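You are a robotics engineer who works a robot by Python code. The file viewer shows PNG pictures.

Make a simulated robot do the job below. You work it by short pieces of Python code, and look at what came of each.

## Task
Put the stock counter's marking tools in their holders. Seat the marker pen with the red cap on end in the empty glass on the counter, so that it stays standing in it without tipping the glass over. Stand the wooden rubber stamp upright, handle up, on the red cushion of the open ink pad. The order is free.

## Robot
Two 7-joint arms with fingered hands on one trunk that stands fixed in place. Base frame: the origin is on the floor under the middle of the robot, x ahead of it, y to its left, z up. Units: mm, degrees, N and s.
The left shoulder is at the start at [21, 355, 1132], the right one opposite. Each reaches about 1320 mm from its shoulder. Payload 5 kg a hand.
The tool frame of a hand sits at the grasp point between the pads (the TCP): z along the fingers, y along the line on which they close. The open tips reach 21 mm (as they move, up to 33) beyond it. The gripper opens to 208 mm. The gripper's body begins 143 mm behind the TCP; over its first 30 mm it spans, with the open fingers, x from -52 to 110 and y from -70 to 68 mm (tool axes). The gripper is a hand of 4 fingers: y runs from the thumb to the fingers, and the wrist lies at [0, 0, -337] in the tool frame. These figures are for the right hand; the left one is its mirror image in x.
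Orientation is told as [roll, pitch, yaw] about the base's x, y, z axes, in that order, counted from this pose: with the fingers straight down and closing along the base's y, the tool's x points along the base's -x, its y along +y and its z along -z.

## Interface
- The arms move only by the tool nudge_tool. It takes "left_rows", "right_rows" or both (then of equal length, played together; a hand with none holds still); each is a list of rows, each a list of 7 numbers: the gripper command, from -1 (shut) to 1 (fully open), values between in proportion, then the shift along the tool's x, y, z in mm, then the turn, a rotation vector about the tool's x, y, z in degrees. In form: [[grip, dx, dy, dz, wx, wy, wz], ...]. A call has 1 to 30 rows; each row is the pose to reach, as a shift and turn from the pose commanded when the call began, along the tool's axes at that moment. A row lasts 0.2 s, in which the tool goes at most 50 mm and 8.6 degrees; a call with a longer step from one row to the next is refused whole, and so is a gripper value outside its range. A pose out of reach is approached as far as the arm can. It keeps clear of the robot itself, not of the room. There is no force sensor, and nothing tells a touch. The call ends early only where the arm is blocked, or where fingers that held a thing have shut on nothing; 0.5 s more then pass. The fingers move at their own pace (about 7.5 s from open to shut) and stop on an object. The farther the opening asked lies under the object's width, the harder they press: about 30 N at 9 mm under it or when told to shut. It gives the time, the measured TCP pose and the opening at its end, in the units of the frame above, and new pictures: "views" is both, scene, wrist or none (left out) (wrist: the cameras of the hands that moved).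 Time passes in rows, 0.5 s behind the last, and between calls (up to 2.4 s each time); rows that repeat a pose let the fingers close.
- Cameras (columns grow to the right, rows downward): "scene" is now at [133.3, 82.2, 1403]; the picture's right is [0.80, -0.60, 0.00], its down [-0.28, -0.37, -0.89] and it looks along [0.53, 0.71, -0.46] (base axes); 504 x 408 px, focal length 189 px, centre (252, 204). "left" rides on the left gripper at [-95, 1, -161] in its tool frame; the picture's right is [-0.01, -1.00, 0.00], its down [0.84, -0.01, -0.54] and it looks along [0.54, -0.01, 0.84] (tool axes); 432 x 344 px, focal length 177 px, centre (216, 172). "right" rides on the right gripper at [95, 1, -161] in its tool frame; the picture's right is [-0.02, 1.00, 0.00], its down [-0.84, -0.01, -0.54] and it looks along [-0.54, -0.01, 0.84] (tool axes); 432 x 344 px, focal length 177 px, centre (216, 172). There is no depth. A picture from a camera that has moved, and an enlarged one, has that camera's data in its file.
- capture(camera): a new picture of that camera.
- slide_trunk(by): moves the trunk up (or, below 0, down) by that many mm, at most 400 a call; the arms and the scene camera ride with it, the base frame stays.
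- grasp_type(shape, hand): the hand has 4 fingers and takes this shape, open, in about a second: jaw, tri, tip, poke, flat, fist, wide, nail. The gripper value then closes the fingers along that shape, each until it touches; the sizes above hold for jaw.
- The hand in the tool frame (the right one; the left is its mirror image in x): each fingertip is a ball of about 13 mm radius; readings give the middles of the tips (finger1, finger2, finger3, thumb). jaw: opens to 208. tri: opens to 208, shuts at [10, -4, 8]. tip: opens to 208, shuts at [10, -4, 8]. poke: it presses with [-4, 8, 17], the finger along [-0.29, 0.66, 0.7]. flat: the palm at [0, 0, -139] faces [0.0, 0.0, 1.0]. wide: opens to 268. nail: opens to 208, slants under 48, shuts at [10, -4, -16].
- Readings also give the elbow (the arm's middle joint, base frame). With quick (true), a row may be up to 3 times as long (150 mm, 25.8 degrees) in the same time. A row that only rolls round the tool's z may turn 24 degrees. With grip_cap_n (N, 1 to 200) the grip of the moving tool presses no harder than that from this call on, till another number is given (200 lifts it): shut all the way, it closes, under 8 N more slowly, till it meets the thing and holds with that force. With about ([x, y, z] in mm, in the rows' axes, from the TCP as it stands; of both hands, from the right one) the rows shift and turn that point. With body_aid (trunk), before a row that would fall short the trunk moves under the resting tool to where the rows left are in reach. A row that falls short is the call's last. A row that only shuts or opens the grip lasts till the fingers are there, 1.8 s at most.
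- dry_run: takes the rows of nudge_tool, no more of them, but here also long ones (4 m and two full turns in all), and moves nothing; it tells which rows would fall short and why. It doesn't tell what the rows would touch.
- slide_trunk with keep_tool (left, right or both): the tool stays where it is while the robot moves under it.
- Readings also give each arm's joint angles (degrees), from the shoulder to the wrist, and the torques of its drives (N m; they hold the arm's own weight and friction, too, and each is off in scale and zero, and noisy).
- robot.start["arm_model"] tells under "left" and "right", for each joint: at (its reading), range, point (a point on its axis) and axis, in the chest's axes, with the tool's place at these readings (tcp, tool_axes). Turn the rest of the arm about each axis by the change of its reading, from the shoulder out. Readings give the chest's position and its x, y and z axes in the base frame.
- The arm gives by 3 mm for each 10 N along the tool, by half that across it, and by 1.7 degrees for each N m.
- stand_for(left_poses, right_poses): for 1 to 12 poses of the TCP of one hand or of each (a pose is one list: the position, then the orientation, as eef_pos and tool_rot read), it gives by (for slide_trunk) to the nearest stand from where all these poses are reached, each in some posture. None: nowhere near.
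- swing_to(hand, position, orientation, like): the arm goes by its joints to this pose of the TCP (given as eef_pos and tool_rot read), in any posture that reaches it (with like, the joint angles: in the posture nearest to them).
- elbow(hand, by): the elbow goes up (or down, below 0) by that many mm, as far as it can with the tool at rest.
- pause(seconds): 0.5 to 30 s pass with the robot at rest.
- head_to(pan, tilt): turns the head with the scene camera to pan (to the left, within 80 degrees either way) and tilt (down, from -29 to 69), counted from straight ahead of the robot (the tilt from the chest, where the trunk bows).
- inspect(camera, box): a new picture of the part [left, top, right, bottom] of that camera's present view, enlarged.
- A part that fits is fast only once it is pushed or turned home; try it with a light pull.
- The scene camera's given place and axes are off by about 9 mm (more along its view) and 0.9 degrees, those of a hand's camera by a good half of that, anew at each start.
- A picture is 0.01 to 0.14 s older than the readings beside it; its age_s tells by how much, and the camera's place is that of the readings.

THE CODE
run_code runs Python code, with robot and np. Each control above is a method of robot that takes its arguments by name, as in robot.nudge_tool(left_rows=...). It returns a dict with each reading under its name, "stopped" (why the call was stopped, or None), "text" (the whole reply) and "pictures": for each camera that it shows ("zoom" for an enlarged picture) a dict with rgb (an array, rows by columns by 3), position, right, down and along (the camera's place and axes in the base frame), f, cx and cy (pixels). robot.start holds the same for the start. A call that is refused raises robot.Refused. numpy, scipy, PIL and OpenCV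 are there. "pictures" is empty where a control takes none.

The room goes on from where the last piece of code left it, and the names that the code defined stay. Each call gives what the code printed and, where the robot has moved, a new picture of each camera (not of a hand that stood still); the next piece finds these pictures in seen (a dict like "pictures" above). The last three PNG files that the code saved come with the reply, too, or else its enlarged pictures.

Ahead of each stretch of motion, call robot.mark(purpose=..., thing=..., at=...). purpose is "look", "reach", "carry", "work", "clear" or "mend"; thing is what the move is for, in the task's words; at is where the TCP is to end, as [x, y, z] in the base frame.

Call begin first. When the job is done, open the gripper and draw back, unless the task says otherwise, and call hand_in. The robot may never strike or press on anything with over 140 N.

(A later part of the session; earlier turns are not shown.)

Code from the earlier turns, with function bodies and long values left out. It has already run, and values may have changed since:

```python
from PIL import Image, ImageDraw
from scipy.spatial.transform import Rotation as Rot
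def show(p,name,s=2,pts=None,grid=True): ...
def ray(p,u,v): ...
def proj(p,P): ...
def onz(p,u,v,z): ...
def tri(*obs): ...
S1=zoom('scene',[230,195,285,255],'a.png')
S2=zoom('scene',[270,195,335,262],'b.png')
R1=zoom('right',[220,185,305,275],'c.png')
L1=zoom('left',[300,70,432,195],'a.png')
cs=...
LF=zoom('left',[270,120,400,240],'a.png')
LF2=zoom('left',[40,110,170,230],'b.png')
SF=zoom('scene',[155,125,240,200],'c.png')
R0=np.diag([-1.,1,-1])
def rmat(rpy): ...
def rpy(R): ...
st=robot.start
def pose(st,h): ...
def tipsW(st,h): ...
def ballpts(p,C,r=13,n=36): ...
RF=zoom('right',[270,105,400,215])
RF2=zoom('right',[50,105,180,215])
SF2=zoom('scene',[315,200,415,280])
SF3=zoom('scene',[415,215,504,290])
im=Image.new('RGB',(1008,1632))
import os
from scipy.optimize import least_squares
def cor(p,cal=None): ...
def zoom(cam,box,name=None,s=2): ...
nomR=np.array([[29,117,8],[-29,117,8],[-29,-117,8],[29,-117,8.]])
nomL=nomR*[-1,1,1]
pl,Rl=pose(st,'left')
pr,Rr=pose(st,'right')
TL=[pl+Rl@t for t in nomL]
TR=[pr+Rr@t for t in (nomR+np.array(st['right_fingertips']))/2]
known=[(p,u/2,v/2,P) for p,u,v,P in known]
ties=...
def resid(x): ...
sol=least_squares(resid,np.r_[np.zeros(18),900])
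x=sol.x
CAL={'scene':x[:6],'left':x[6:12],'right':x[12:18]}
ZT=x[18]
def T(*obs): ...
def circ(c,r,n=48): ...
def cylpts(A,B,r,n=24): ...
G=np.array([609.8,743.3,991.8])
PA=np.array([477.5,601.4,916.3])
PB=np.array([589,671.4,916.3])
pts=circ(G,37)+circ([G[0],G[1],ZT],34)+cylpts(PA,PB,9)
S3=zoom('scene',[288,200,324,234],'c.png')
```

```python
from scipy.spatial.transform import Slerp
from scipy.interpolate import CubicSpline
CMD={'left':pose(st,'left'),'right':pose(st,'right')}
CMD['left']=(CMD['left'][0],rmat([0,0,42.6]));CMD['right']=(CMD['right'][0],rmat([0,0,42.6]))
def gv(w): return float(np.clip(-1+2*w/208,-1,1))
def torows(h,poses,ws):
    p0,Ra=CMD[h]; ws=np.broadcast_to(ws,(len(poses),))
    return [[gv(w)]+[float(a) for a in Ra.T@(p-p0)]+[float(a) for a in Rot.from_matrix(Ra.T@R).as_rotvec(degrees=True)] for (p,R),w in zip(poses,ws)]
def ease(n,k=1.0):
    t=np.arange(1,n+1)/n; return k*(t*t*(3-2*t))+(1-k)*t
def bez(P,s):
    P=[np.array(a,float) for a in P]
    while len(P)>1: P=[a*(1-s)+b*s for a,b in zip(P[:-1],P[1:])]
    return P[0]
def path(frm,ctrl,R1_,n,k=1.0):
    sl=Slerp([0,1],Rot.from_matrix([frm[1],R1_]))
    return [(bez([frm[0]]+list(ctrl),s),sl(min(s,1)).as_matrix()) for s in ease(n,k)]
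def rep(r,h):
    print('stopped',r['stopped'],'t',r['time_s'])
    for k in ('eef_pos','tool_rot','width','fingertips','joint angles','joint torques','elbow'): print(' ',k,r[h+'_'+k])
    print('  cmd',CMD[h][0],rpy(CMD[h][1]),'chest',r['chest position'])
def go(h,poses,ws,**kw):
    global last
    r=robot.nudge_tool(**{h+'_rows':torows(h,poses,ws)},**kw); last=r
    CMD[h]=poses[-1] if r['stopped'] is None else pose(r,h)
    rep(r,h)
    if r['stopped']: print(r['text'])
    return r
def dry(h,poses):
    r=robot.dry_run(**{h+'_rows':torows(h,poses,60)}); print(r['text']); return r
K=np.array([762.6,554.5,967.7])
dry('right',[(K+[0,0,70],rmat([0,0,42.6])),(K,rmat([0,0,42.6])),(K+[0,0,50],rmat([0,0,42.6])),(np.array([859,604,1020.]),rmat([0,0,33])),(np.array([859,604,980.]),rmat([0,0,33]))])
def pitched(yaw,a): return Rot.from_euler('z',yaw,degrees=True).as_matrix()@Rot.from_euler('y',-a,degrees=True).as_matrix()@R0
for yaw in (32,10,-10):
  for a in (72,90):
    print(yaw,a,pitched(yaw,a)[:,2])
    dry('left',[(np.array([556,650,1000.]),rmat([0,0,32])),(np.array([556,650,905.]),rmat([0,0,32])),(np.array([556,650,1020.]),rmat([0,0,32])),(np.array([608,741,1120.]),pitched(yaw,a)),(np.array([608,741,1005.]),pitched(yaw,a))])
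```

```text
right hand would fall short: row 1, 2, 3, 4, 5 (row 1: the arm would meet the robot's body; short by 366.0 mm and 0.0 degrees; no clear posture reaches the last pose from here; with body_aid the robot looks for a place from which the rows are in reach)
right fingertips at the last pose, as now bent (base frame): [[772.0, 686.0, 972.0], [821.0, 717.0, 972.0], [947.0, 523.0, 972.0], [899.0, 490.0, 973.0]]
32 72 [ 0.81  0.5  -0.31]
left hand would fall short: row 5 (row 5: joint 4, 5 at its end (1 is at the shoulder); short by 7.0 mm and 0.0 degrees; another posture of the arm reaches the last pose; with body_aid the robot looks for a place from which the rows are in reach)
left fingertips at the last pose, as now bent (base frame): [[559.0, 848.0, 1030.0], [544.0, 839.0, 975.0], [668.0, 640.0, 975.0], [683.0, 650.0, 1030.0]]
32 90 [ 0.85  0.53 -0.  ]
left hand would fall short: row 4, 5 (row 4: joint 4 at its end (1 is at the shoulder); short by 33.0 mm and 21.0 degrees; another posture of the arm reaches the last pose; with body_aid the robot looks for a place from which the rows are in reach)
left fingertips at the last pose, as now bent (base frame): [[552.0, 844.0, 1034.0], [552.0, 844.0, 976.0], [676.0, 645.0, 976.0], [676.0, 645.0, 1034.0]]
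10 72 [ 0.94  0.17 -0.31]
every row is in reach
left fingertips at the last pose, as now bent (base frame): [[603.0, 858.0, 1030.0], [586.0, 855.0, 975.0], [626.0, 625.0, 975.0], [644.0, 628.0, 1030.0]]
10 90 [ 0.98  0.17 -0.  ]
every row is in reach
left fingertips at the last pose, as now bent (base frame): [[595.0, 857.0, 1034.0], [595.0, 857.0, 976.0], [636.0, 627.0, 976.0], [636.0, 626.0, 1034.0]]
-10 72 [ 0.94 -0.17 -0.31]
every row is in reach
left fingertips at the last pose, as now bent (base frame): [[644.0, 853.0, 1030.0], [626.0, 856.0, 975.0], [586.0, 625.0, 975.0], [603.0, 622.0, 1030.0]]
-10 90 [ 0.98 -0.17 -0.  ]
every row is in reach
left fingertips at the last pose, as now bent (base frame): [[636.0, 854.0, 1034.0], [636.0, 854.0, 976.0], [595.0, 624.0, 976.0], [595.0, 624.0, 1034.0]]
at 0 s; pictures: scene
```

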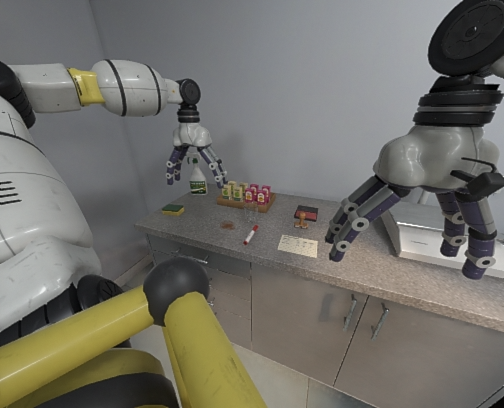

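```python
dry('left',[(K+[0,0,90],rmat([0,0,42.6])),(K,rmat([0,0,42.6])),(K+[0,0,50],rmat([0,0,42.6])),(np.array([859,604,1020.]),rmat([0,0,33])),(np.array([859,604,980.]),rmat([0,0,33])),(np.array([859,604,1060.]),rmat([0,0,33])),
(np.array([556,650,1050.]),rmat([0,0,32])),(np.array([556,650,905.]),rmat([0,0,32])),(np.array([556,650,1020.]),rmat([0,0,32])),(np.array([608,741,1120.]),pitched(5,80)),(np.array([608,741,1005.]),pitched(5,80))])
# rim fit
rimS=[(318,145),(510,141),(414,184),(420,98),(345,172),(480,171)]
rimL=[(609,145),(349,245),(540,68),(430,312),(390,305),(400,135),(560,245)]
def rr(x):
    r=[]
    for p,pts in ((cor(S1),rimS),(cor(L1),rimL)):
        for u,v in pts: r.append(np.linalg.norm(onz(p,u/2,v/2,x[2])[:2]-x[:2])-x[3])
    return r
s=least_squares(rr,[608,741,992,33]);print(s.x,s.fun)
print('tray corner',onz(cor(S1),311,124,ZT),'front edge',onz(cor(S1),0,70,ZT))
c3=cor(S3)
print('stamp top face',[onz(c3,u/2,v/2,ZT+20) for u,v in ((230,522),(549,563),(546,628),(218,585))])
print('stamp bottom front',[onz(c3,u/2,v/2,ZT) for u,v in ((223,658),(527,703))])
print('box bottom front',[onz(c3,u/2,v/2,ZT) for u,v in ((218,436),(752,528))])
print('cap start',onz(cor(S1),223,246,916.5))
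```

```text
every row is in reach
left fingertips at the last pose, as now bent (base frame): [[610.0, 858.0, 1032.0], [600.0, 857.0, 975.0], [620.0, 624.0, 975.0], [630.0, 625.0, 1032.0]]
[608.33 742.26 992.96  33.79] [-0.59  0.9  -0.2   0.18 -0.35  0.1  -0.13  1.12 -0.33 -0.08  0.31 -0.27
 -0.67]
tray corner [717.68 753.39 907.49] front edge [566.6  986.26 907.49]
stamp top face [array([747.95, 582.04, 927.49]), array([785.94, 534.56, 927.49]), array([767.01, 520.03, 927.49]), array([728.78, 567.69, 927.49])]
stamp bottom front [array([734.74, 569.39, 907.49]), array([769.64, 523.61, 907.49])]
box bottom front [array([797.84, 628.26, 907.49]), array([857.25, 537.29, 907.49])]
cap start [554.32 650.03 916.5 ]
at 0 s; pictures: scene
```

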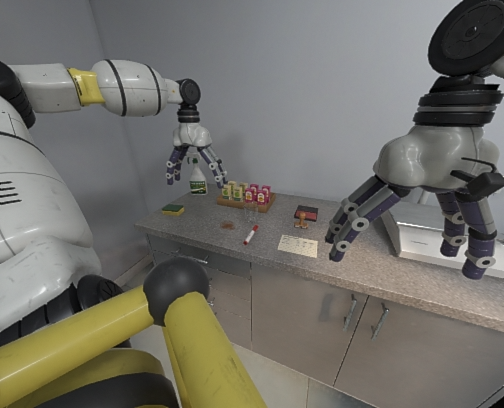

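```python
G=np.array([608.3,742.3,992.5])
Rs=rmat([0,0,38])
Pg=K-Rs@np.array([-10,-4,8.])
robot.mark(purpose='reach',thing='wooden rubber stamp',at=[float(a) for a in Pg])
r=robot.grasp_type(shape='tri',hand='left');rep(r,'left')
ps=path(CMD['left'],[[640,660,1125],Pg+[0,0,125],Pg+[0,0,55]],Rs,24)
r=go('left',ps,60)
```

```text
stopped None t 0.9
  eef_pos [414.9, 878.1, 1124.4]
  tool_rot [0.0, -0.1, 42.6]
  width 207.6
  fingertips [[-29.4, 117.0, 8.1], [29.6, 117.2, 7.5], [28.7, -116.4, 7.5], [-29.6, -117.6, 8.1]]
  joint angles [18.7, 128.3, -20.2, 92.6, -54.0, 90.8, -57.7]
  joint torques [15.19, 48.67, 24.46, -14.82, -0.16, -0.09, -0.28]
  elbow [-44.5, 762.9, 1432.4]
  cmd [ 414.9  878.  1124.4] [ 0.   0.  42.6] chest [2.1, 0.1, 1132.2]
stopped None t 5.9
  eef_pos [750.0, 551.5, 1030.6]
  tool_rot [0.3, -0.2, 38.0]
  width 59.2
  fingertips [[-29.0, 42.4, 8.0], [29.0, 41.9, 7.7], [28.9, -42.0, 7.9], [-29.6, -43.4, 9.7]]
  joint angles [-40.4, 138.0, 36.3, 81.5, -53.7, 82.2, -32.2]
  joint torques [50.02, 22.93, 22.15, -17.07, -0.14, -0.34, -0.22]
  elbow [299.7, 679.9, 1411.4]
  cmd [ 752.26  551.5  1030.7 ] [ 0.  0. 38.] chest [2.2, 0.2, 1132.2]
at 6 s; pictures: scene, left
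```

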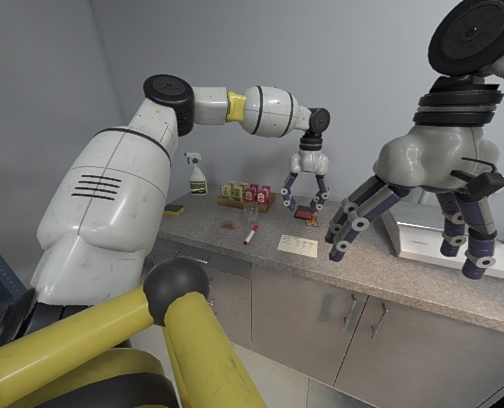

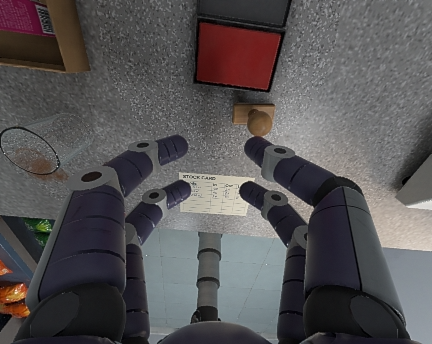

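```python
S4=zoom('scene',[278,180,340,235]);L2=zoom('left',[170,10,310,160])
pts=ballpts(cor(S4),K,16)
show(cor(S4),'a.png',2,pts+sum([ballpts(cor(S4),C) for C in tipsW(last,'left')],[]))
show(cor(L2),'b.png',2,ballpts(cor(L2),K,16)+sum([ballpts(cor(L2),C) for C in tipsW(last,'left')],[])+[np.array([859,663,917.5]),np.array([912.7,579.7,917.5])])
L3=zoom('left',[140,120,290,240])
show(cor(L3),'c.png',2,sum([ballpts(cor(L3),C) for C in tipsW(last,'left')],[])+[T(*o)[0] for o,f in ties[:4]])
print(last['text'])
```

```text
time_s: 5.9
left_eef_pos: [750.0, 551.5, 1030.6]
left_tool_rot: [0.3, -0.2, 38.0]
left_width: 59.2
left_shape: tri
left_fingertips: [[-29.0, 42.4, 8.0], [29.0, 41.9, 7.7], [28.9, -42.0, 7.9], [-29.6, -43.4, 9.7]]
left_joint angles: [-40.4, 138.0, 36.3, 81.5, -53.7, 82.2, -32.2]
left_joint torques: [50.02, 22.93, 22.15, -17.07, -0.14, -0.34, -0.22]
left_elbow: [299.7, 679.9, 1411.4]
right_eef_pos: [549.0, 157.2, 1143.4]
right_tool_rot: [0.1, 0.0, 42.6]
right_width: 208.0
right_shape: jaw
right_fingertips: [[29.2, 116.0, 9.2], [-28.9, 116.3, 8.5], [-28.9, -116.2, 9.7], [28.7, -116.3, 7.8]]
right_joint angles: [114.7, -3.3, -78.3, 76.8, -67.8, 104.6, 132.9]
right_joint torques: [52.57, 14.98, 27.0, -8.47, -0.81, -0.4, -0.6]
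right_elbow: [478.6, -290.6, 1351.5]
left joints allow a turn about the tool's z of: [140.0, -210.0]
trunk travel left (down, up): [-510.0, 111.0]
chest position: [2.2, 0.2, 1132.2]
chest axes: [[1.0, 0.0, -0.004], [0.0, 1.0, -0.0001], [0.004, 0.0001, 1.0]]
head pan, tilt: [53.2, 27.5]
at 6 s; pictures: a.png, b.png, c.png
```

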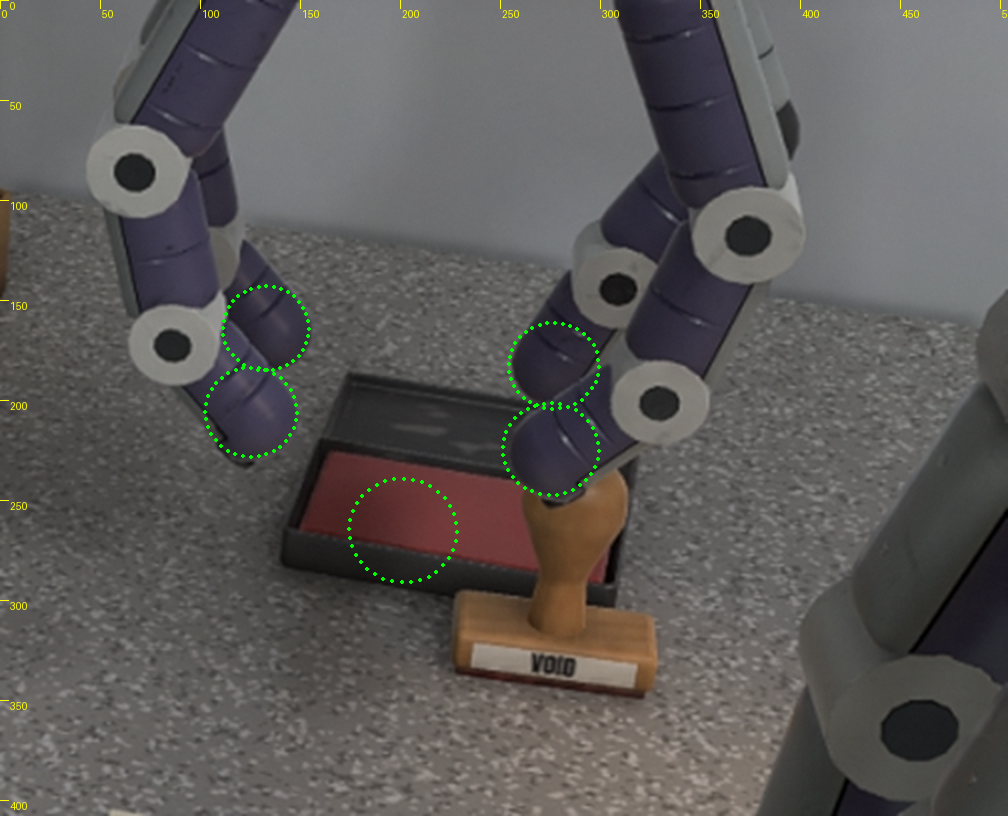

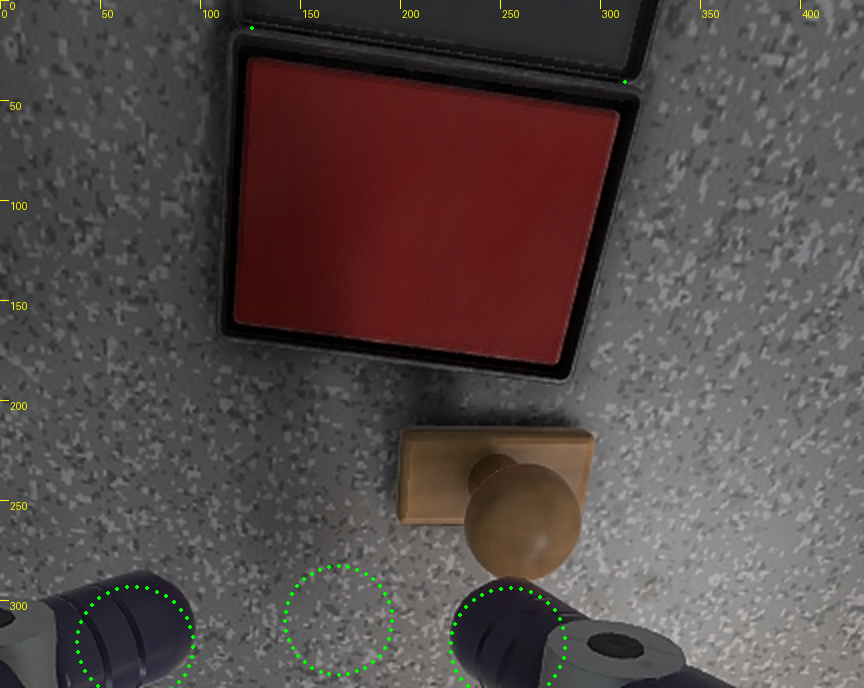

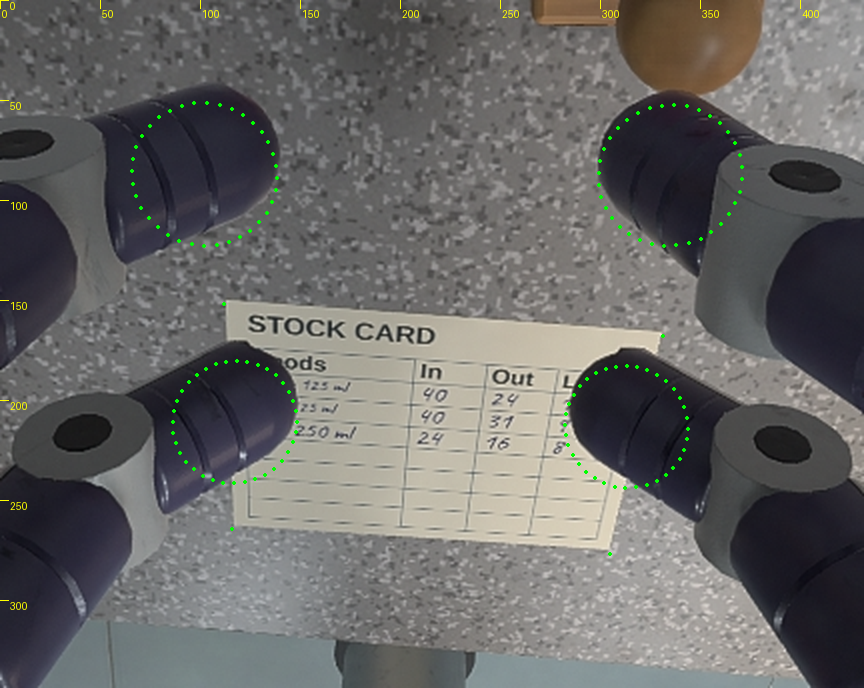

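```python
W=tipsW(last,'left')
known+=[(S4,266/2,330/2,W[0]),(S4,253/2,412/2,W[1]),(S4,554/2,448/2,W[2]),(S4,557/2,360/2,W[3]),
        (L3,207/2,166/2,W[0]),(L3,235/2,410/2,W[1]),(L3,630/2,417/2,W[2]),(L3,670/2,167/2,W[3])]
ties[0][0].append((L3,113,150));ties[1][0].append((L3,331,166));ties[2][0].append((L3,305,274.5));ties[3][0].append((L3,117.5,262.5))
ties[7][0].append((L2,310,55.5))
ties.append(([(S2,220,94),(R1,203,291),(L2,124.5,28.5)],False))
sol=least_squares(resid,x);x=sol.x
print(x,sol.cost,np.sqrt(np.diag(np.linalg.inv(sol.jac.T@sol.jac))))
CAL={'scene':x[:6],'left':x[6:12],'right':x[12:18]};ZT=x[18]
for obs,f in ties: print(T(*obs))
R2=zoom('right',[215,215,280,275],'a.png')
print('knob',T((S4,575/2,513/2),(L2,523/2,521/2)))
for z in (917.5,921): print([onz(cor(L2),u/2,v/2,z) for u,v in ((249,57),(620,111),(559,364),(234,322))])
```

```text
[  0.52  -0.8    2.23   1.02  -0.64   0.21   1.31 -10.98  -9.01   0.1
   0.06  -0.37  -6.16   1.82  -1.35   0.06   0.81  -0.46 907.15] 26.855225507163926 [1.34 1.17 0.69 0.09 0.09 0.06 0.5  0.86 0.64 0.22 0.08 0.06 0.93 0.63
 0.81 0.09 0.12 0.11 0.62]
(array([648.8 , 561.19, 907.35]), array([0.19, 0.35, 0.22, 0.42]))
(array([732.65, 439.06, 907.08]), array([0.31, 0.34, 0.09]))
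(array([646.48, 379.81, 906.98]), array([0.22, 0.13, 0.44, 0.44]))
(array([563.11, 502.13, 907.2 ]), array([0.74, 0.54, 0.39]))
(array([760.45, 553.29, 968.23]), array([0.39, 0.39]))
(array([973.37, 613.14, 914.49]), array([0.11, 0.11]))
(array([913.34, 701.7 , 915.75]), array([0.14, 0.14]))
(array([906.8 , 576.07, 920.14]), array([0.33, 0.62, 0.31]))
(array([853.48, 659.34, 919.79]), array([0.34, 0.29, 0.62]))
knob (array([817.38, 532.14, 964.45]), array([0.07, 0.07]))
[array([853.19, 660.13, 917.5 ]), array([907.17, 575.76, 917.5 ]), array([854.61, 541.69, 917.5 ]), array([800.28, 626.83, 917.5 ])]
[array([852.97, 659.61, 921.  ]), array([906.28, 576.3 , 921.  ]), array([854.38, 542.67, 921.  ]), array([800.73, 626.73, 921.  ])]
at 6 s; pictures: a.png
```

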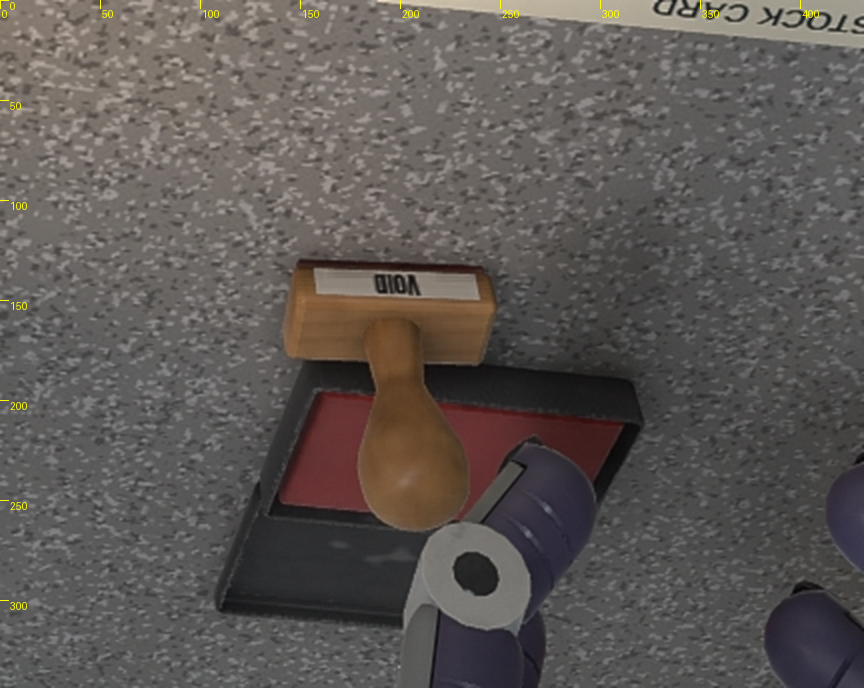

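```python
K,e=T((S4,575/2,513/2),(L2,523/2,521/2),(R2,413/2,476/2));print(K,e)
c=[onz(cor(L2),u/2,v/2,ZT+20) for u,v in ((401,429),(595,433),(398,524))];print(c,(c[1]+c[2])/2)
d=c[1]-c[0];syaw=np.degrees(np.arctan2(d[1],d[0]))+90;print(syaw)
K=np.array([K[0],K[1],965.0])
Pg=K-Rs@np.array([-29.2,0,8.5])
robot.mark(purpose='reach',thing='wooden rubber stamp',at=[float(a) for a in Pg])
ps=path(CMD['left'],[Pg+[0,0,57],Pg+[0,0,50],Pg+[0,0,35],Pg],Rs,11)
r=go('left',ps,[59]*8+[52,46,44])
def chk(cam,box,name,pts=(),tips=True):
    p=zoom(cam,box);q=cor(p)
    show(q,name,2,list(pts)+(sum([ballpts(q,C) for C in tipsW(last,'left')],[]) if tips else []));return p
def around(cam,P,half):
    p=robot.capture(camera=cam)['pictures'][cam];p['cam']=cam;u,v=proj(cor(p),P);H,Wd=p['rgb'].shape[:2]
    return [max(0,u-half),max(0,v-half*.8),min(Wd,u+half),min(H,v+half*.8)]
S5=chk('scene',around('scene',K,28),'a.png');L4=chk('left',around('left',K,55),'b.png');R3=chk('right',around('right',K,40),'c.png')
```

```text
[817.75 532.91 966.65] [2.32 0.14 2.36]
[array([810.32, 568.63, 927.15]), array([847.73, 520.89, 927.15]), array([787.42, 549.3 , 927.15])] [817.57 535.09 927.15]
38.081974201060575
stopped None t 8.5
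  eef_pos [794.8, 514.4, 972.4]
  tool_rot [-0.1, 0.0, 38.0]
  width 44.4
  fingertips [[-29.4, 34.2, 7.8], [28.9, 33.8, 7.4], [29.0, -33.4, 8.2], [-29.4, -32.9, 8.2]]
  joint angles [-48.9, 140.8, 40.9, 78.0, -55.5, 79.0, -30.2]
  joint torques [55.94, 18.54, 23.58, -13.24, -0.02, -0.45, -0.27]
  elbow [348.9, 660.1, 1379.2]
  cmd [794.74 514.93 973.5 ] [ 0.  0. 38.] chest [2.1, 0.1, 1132.2]
at 9 s; pictures: scene, left, a.png, b.png, c.png
```

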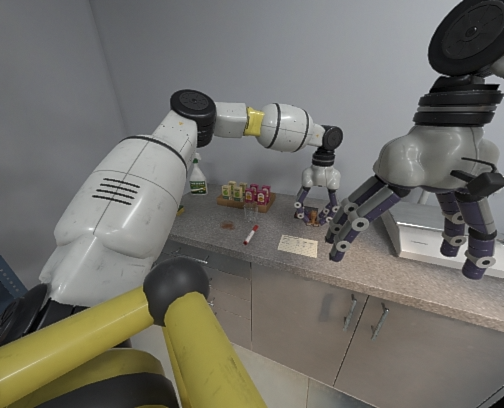

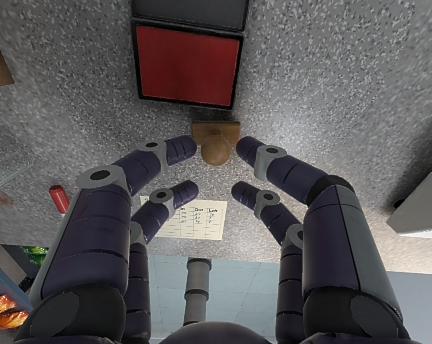

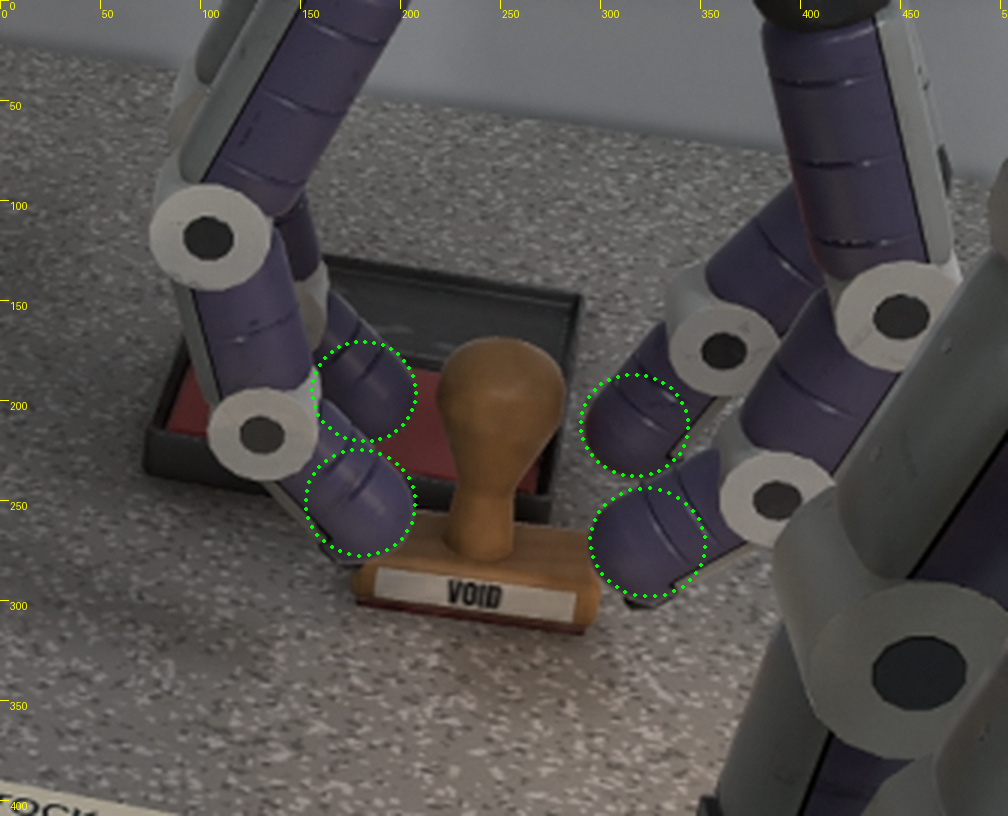

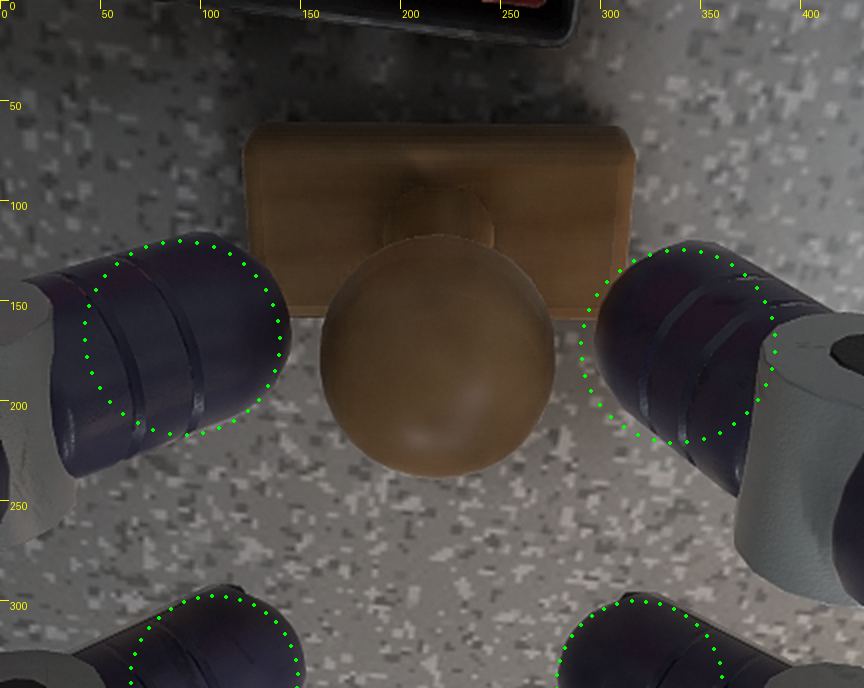

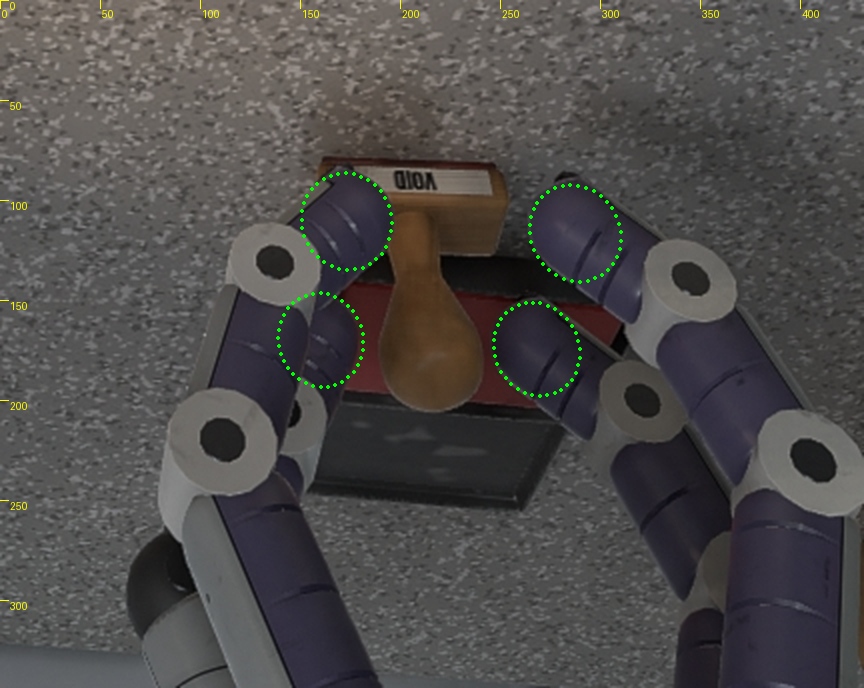

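```python
r=go('left',[CMD['left']],0,grip_cap_n=10)
bS=around('scene',K,28);bL=around('left',K,70)
S6=chk('scene',bS,'a.png');L5=chk('left',bL,'b.png')
```

```text
stopped None t 11.7
  eef_pos [794.7, 514.4, 972.6]
  tool_rot [-0.1, 0.0, 38.0]
  width 15.8
  fingertips [[-29.2, 25.8, 7.7], [28.9, 8.9, 8.3], [28.5, -10.9, 7.8], [-28.6, -25.1, 7.7]]
  joint angles [-48.9, 140.7, 40.9, 78.0, -55.5, 79.0, -30.2]
  joint torques [55.05, 18.5, 23.38, -15.78, -0.06, -0.06, -0.28]
  elbow [348.6, 659.7, 1379.7]
  cmd [794.74 514.93 973.5 ] [ 0.  0. 38.] chest [2.1, 0.1, 1132.2]
at 12 s; pictures: scene, left, a.png, b.png
```

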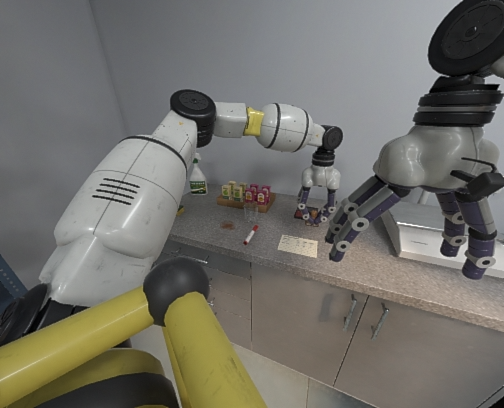

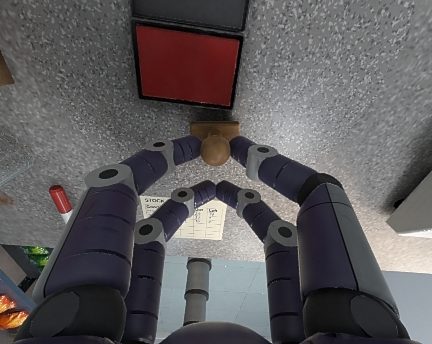

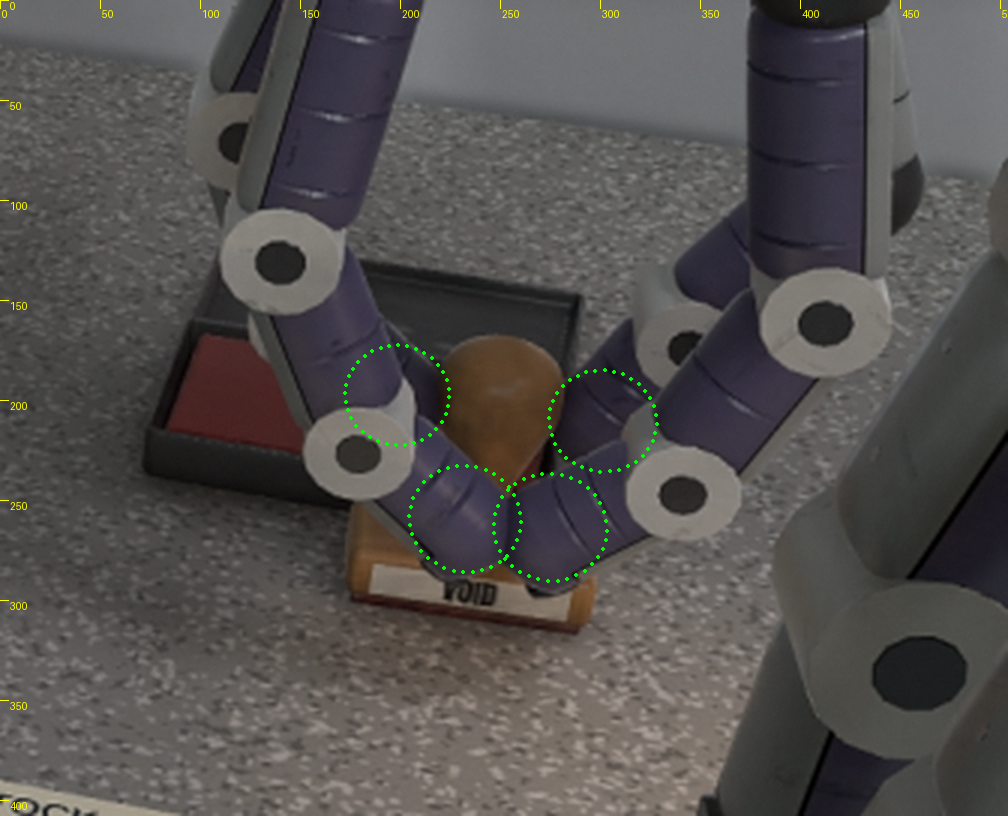

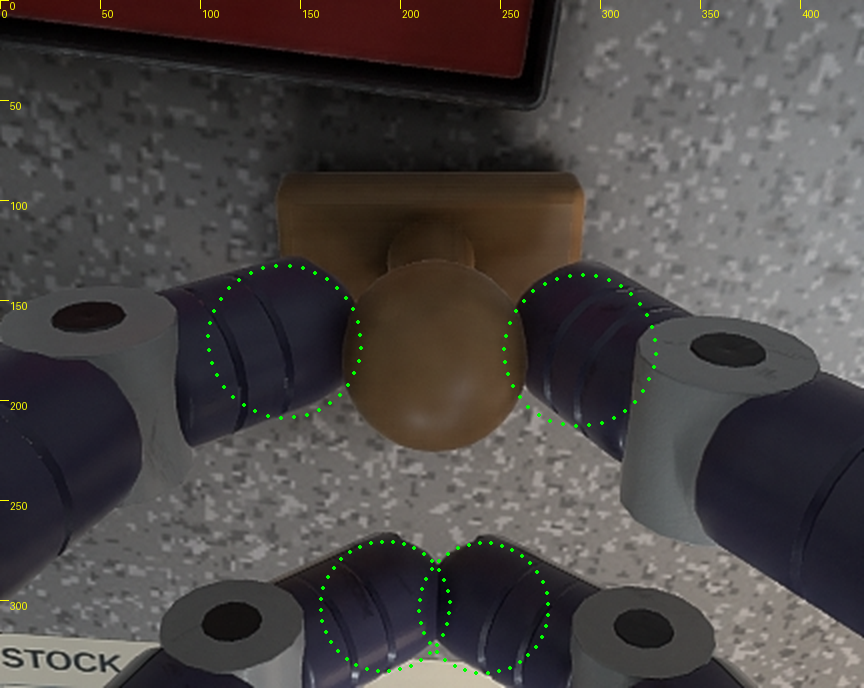

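```python
C=np.array([853.6,601.3,920.0]);Rp=rmat([0,0,32.6])
Pp=np.array([C[0],C[1],965+(C[2]-ZT)])-Rp@np.array([-29.2,1,8.5])
robot.mark(purpose='carry',thing='wooden rubber stamp',at=[float(a) for a in Pp])
ps=path(CMD['left'],[Pg+[0,0,30],Pg+[0,0,60],Pp+[0,0,50],Pp+[0,0,14]],Rp,12)
r=go('left',ps,0)
Kn=C+[0,0,45]
S7=chk('scene',around('scene',Kn,28),'a.png',tips=False);L6=chk('left',bL,'b.png',tips=False);R4=chk('right',around('right',Kn,40),'c.png',tips=False)
```

```text
stopped None t 14.4
  eef_pos [828.5, 582.2, 1001.5]
  tool_rot [0.1, 0.1, 32.7]
  width 15.3
  fingertips [[-29.2, 25.8, 7.7], [29.3, 9.6, 9.0], [28.5, -10.9, 7.8], [-28.6, -25.1, 7.7]]
  joint angles [-51.8, 141.2, 42.0, 65.5, -54.9, 84.4, -44.8]
  joint torques [59.75, 19.28, 20.48, -15.01, -0.13, -0.53, -0.14]
  elbow [362.8, 654.8, 1364.6]
  cmd [ 829.54  584.73 1000.35] [ 0.   0.  32.6] chest [2.1, 0.2, 1132.1]
at 14 s; pictures: scene, left, a.png, b.png, c.png
```

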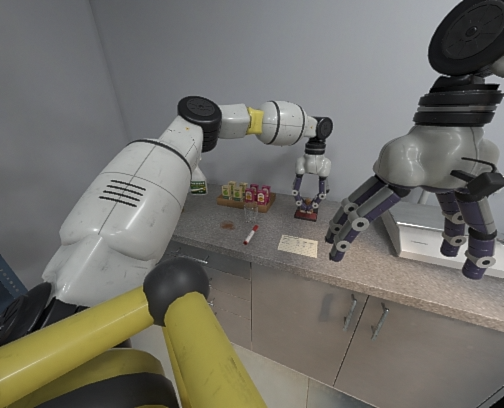

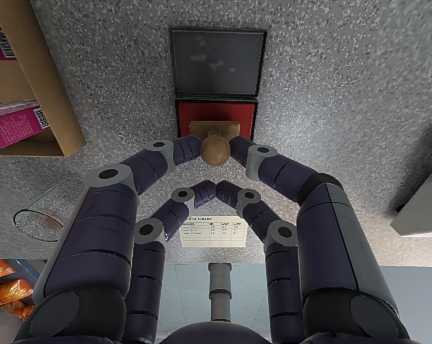

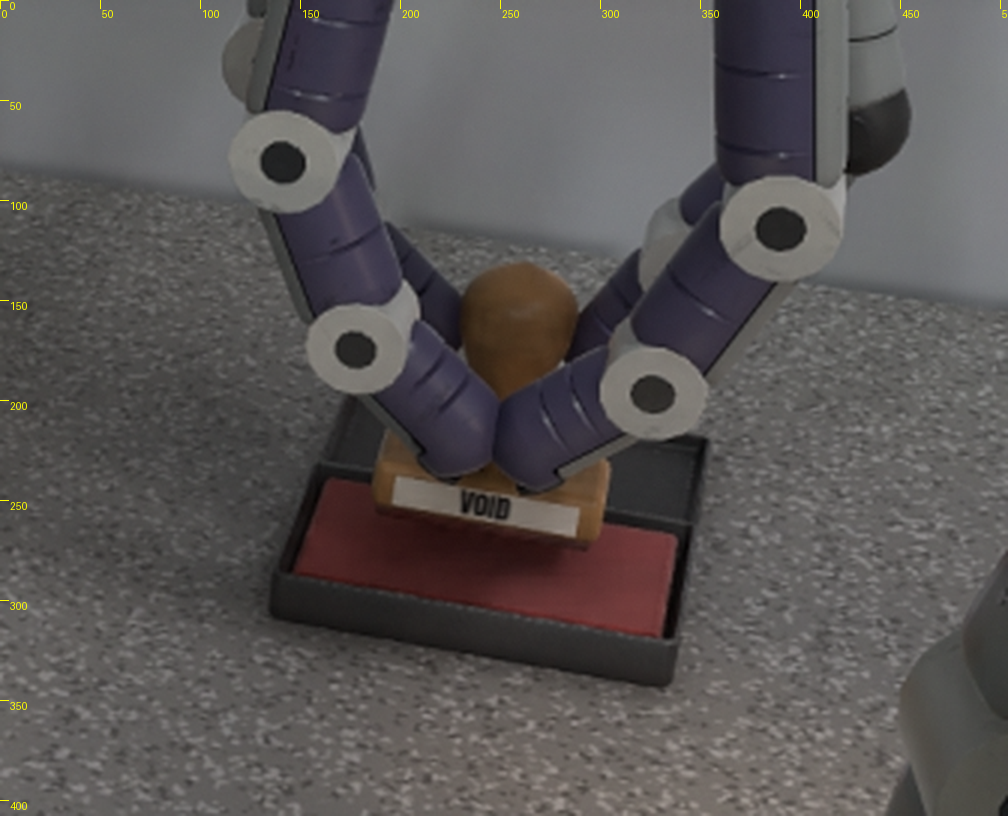

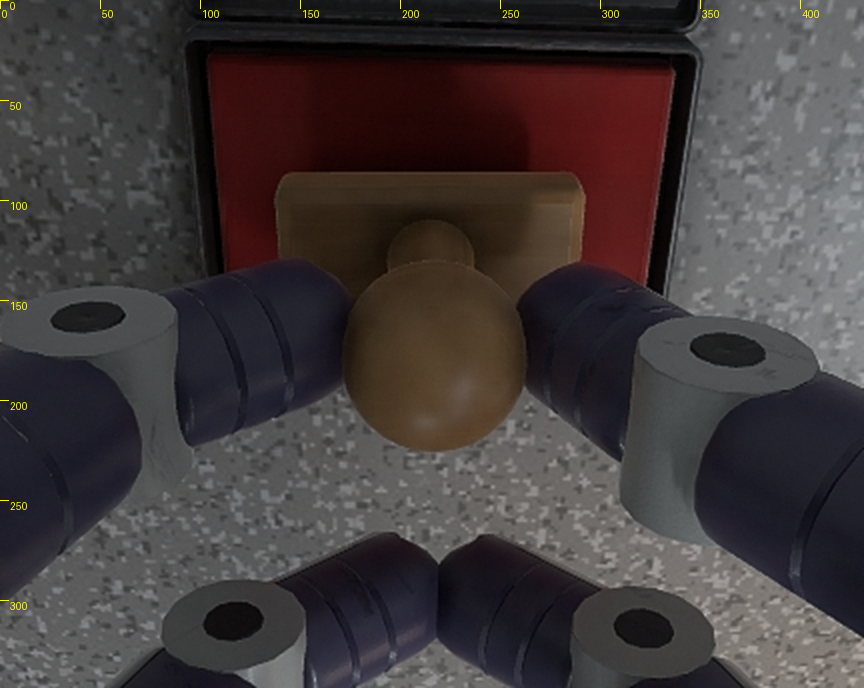

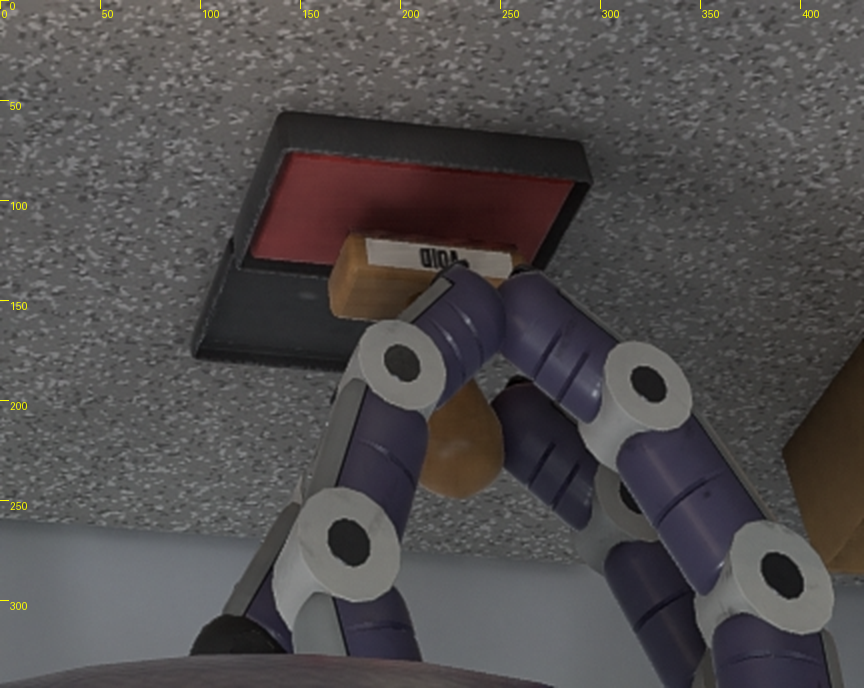

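```python
Pp[2]=984.8
r=go('left',path(CMD['left'],[Pp],Rp,5),0)
Kn=C+[0,0,30]
S8=chk('scene',around('scene',Kn,24),'a.png',tips=False);L7=chk('left',bL,'b.png',tips=False);R5=chk('right',around('right',Kn,32),'c.png',tips=False)
```

```text
stopped None t 15.6
  eef_pos [829.1, 584.6, 986.6]
  tool_rot [0.1, 0.0, 32.8]
  width 15.2
  fingertips [[-28.6, 25.0, 6.9], [29.3, 9.6, 9.0], [28.5, -10.9, 7.8], [-28.3, -23.6, 8.1]]
  joint angles [-52.4, 141.0, 41.6, 66.4, -55.1, 83.0, -44.5]
  joint torques [57.33, 17.78, 21.1, -15.28, -0.43, -0.44, -0.39]
  elbow [363.8, 657.2, 1361.5]
  cmd [829.54 584.73 984.8 ] [ 0.   0.  32.6] chest [2.1, 0.1, 1132.1]
at 16 s; pictures: scene, left, a.png, b.png, c.png
```

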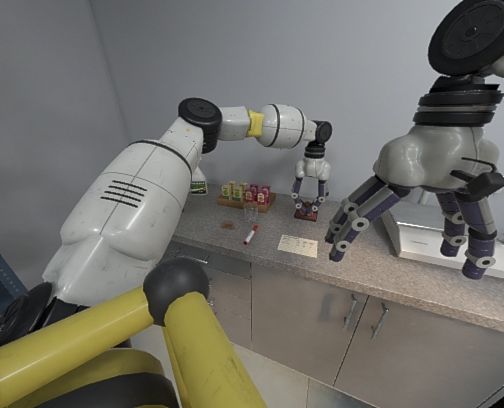

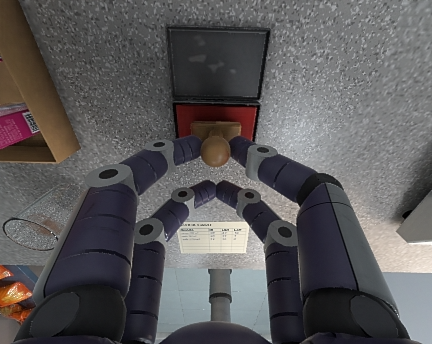

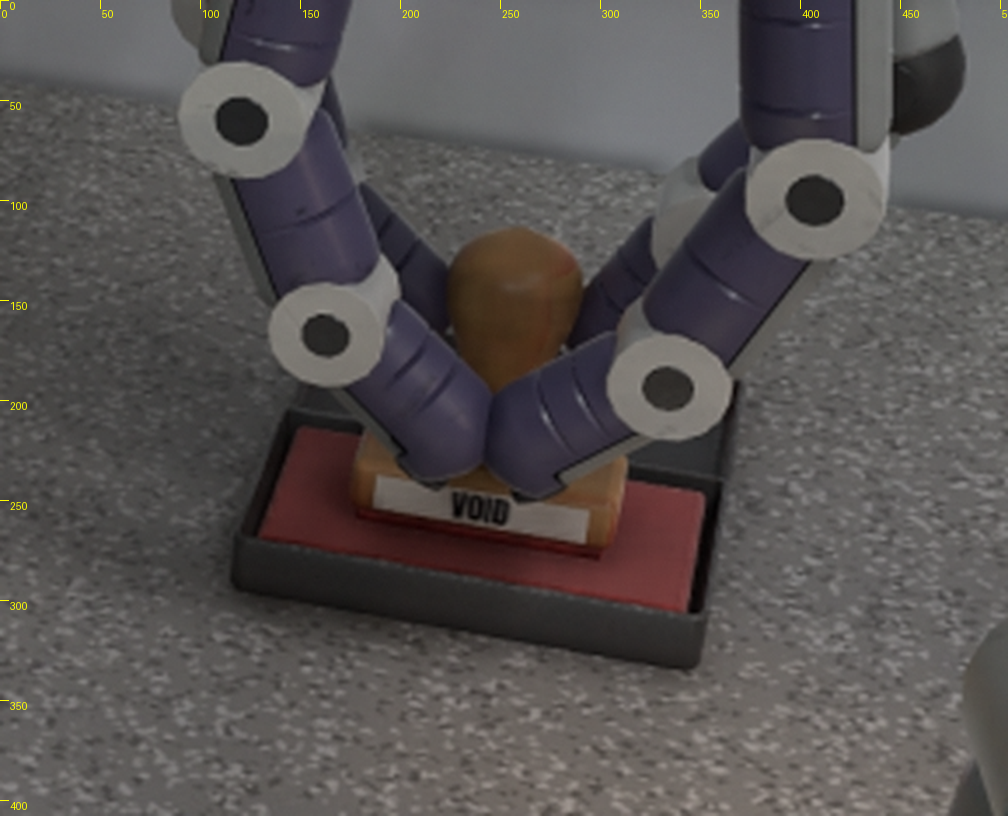

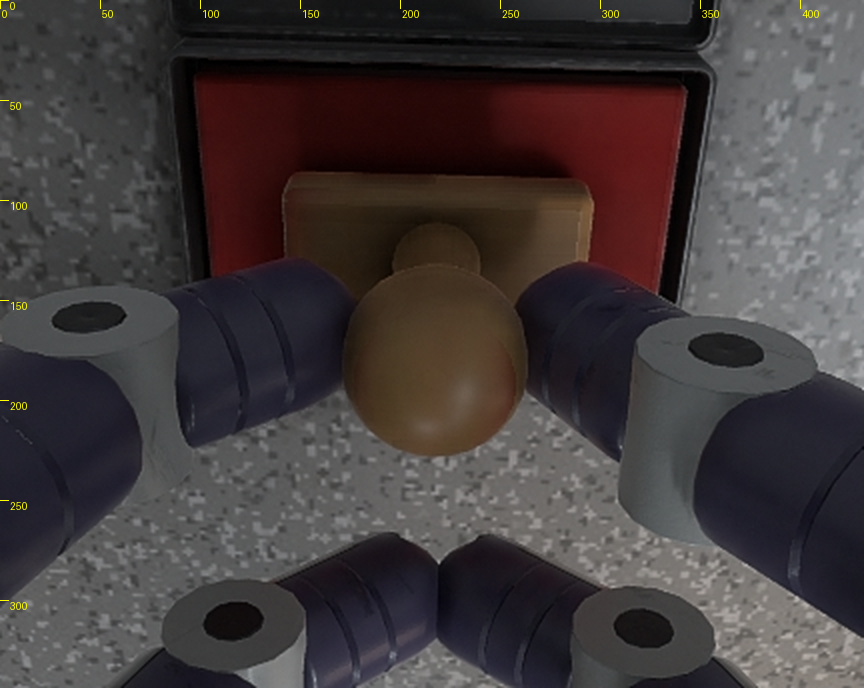

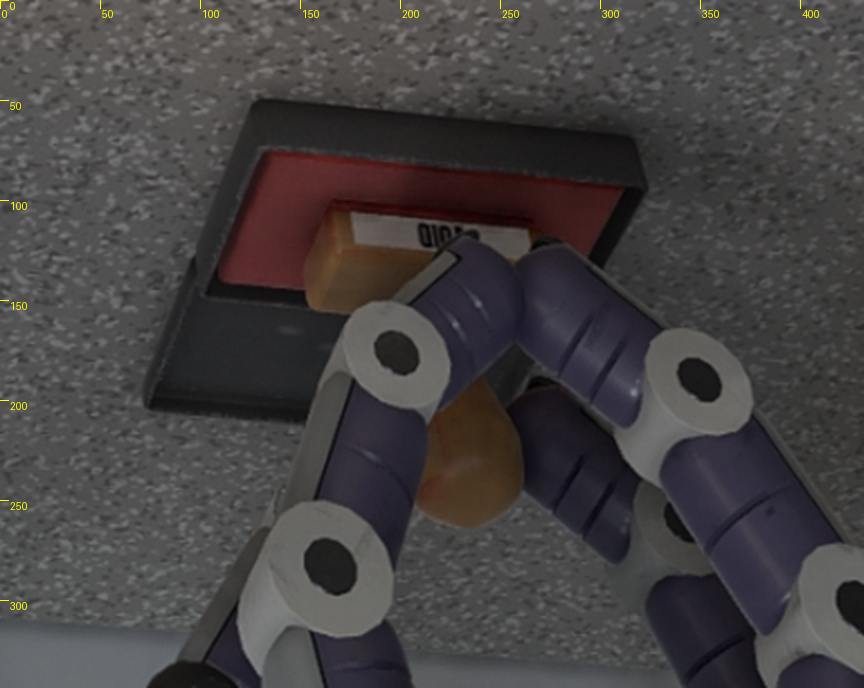

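```python
Pc=np.array([765,580,1080.])
robot.mark(purpose='clear',thing='wooden rubber stamp',at=[float(a) for a in Pc])
ps=[CMD['left']]+path(CMD['left'],[Pp+[0,0,50],Pp+[-10,-4,85],Pc],rmat([0,0,32.1]),8)
r=go('left',ps,58)
S9=chk('scene',around('scene',Kn,24),'a.png',tips=False)
pts=circ(G,33.5)+circ([G[0],G[1],ZT],31)+cylpts(PA,PB,9)
S10=chk('scene',[230,195,285,255],'b.png',pts,tips=False)
```

```text
stopped None t 18.7
  eef_pos [765.1, 579.1, 1080.8]
  tool_rot [0.0, -0.3, 32.3]
  width 57.6
  fingertips [[-28.8, 42.0, 7.9], [29.1, 41.4, 8.3], [28.9, -42.3, 9.0], [-29.1, -41.8, 8.5]]
  joint angles [-42.1, 136.9, 42.2, 74.5, -56.0, 89.2, -40.9]
  joint torques [52.63, 26.35, 24.47, -14.52, -0.06, -0.26, -0.17]
  elbow [301.5, 685.0, 1402.0]
  cmd [ 765.  580. 1080.] [ 0.   0.  32.1] chest [2.2, 0.1, 1132.2]
at 19 s; pictures: scene, left, a.png, b.png
```

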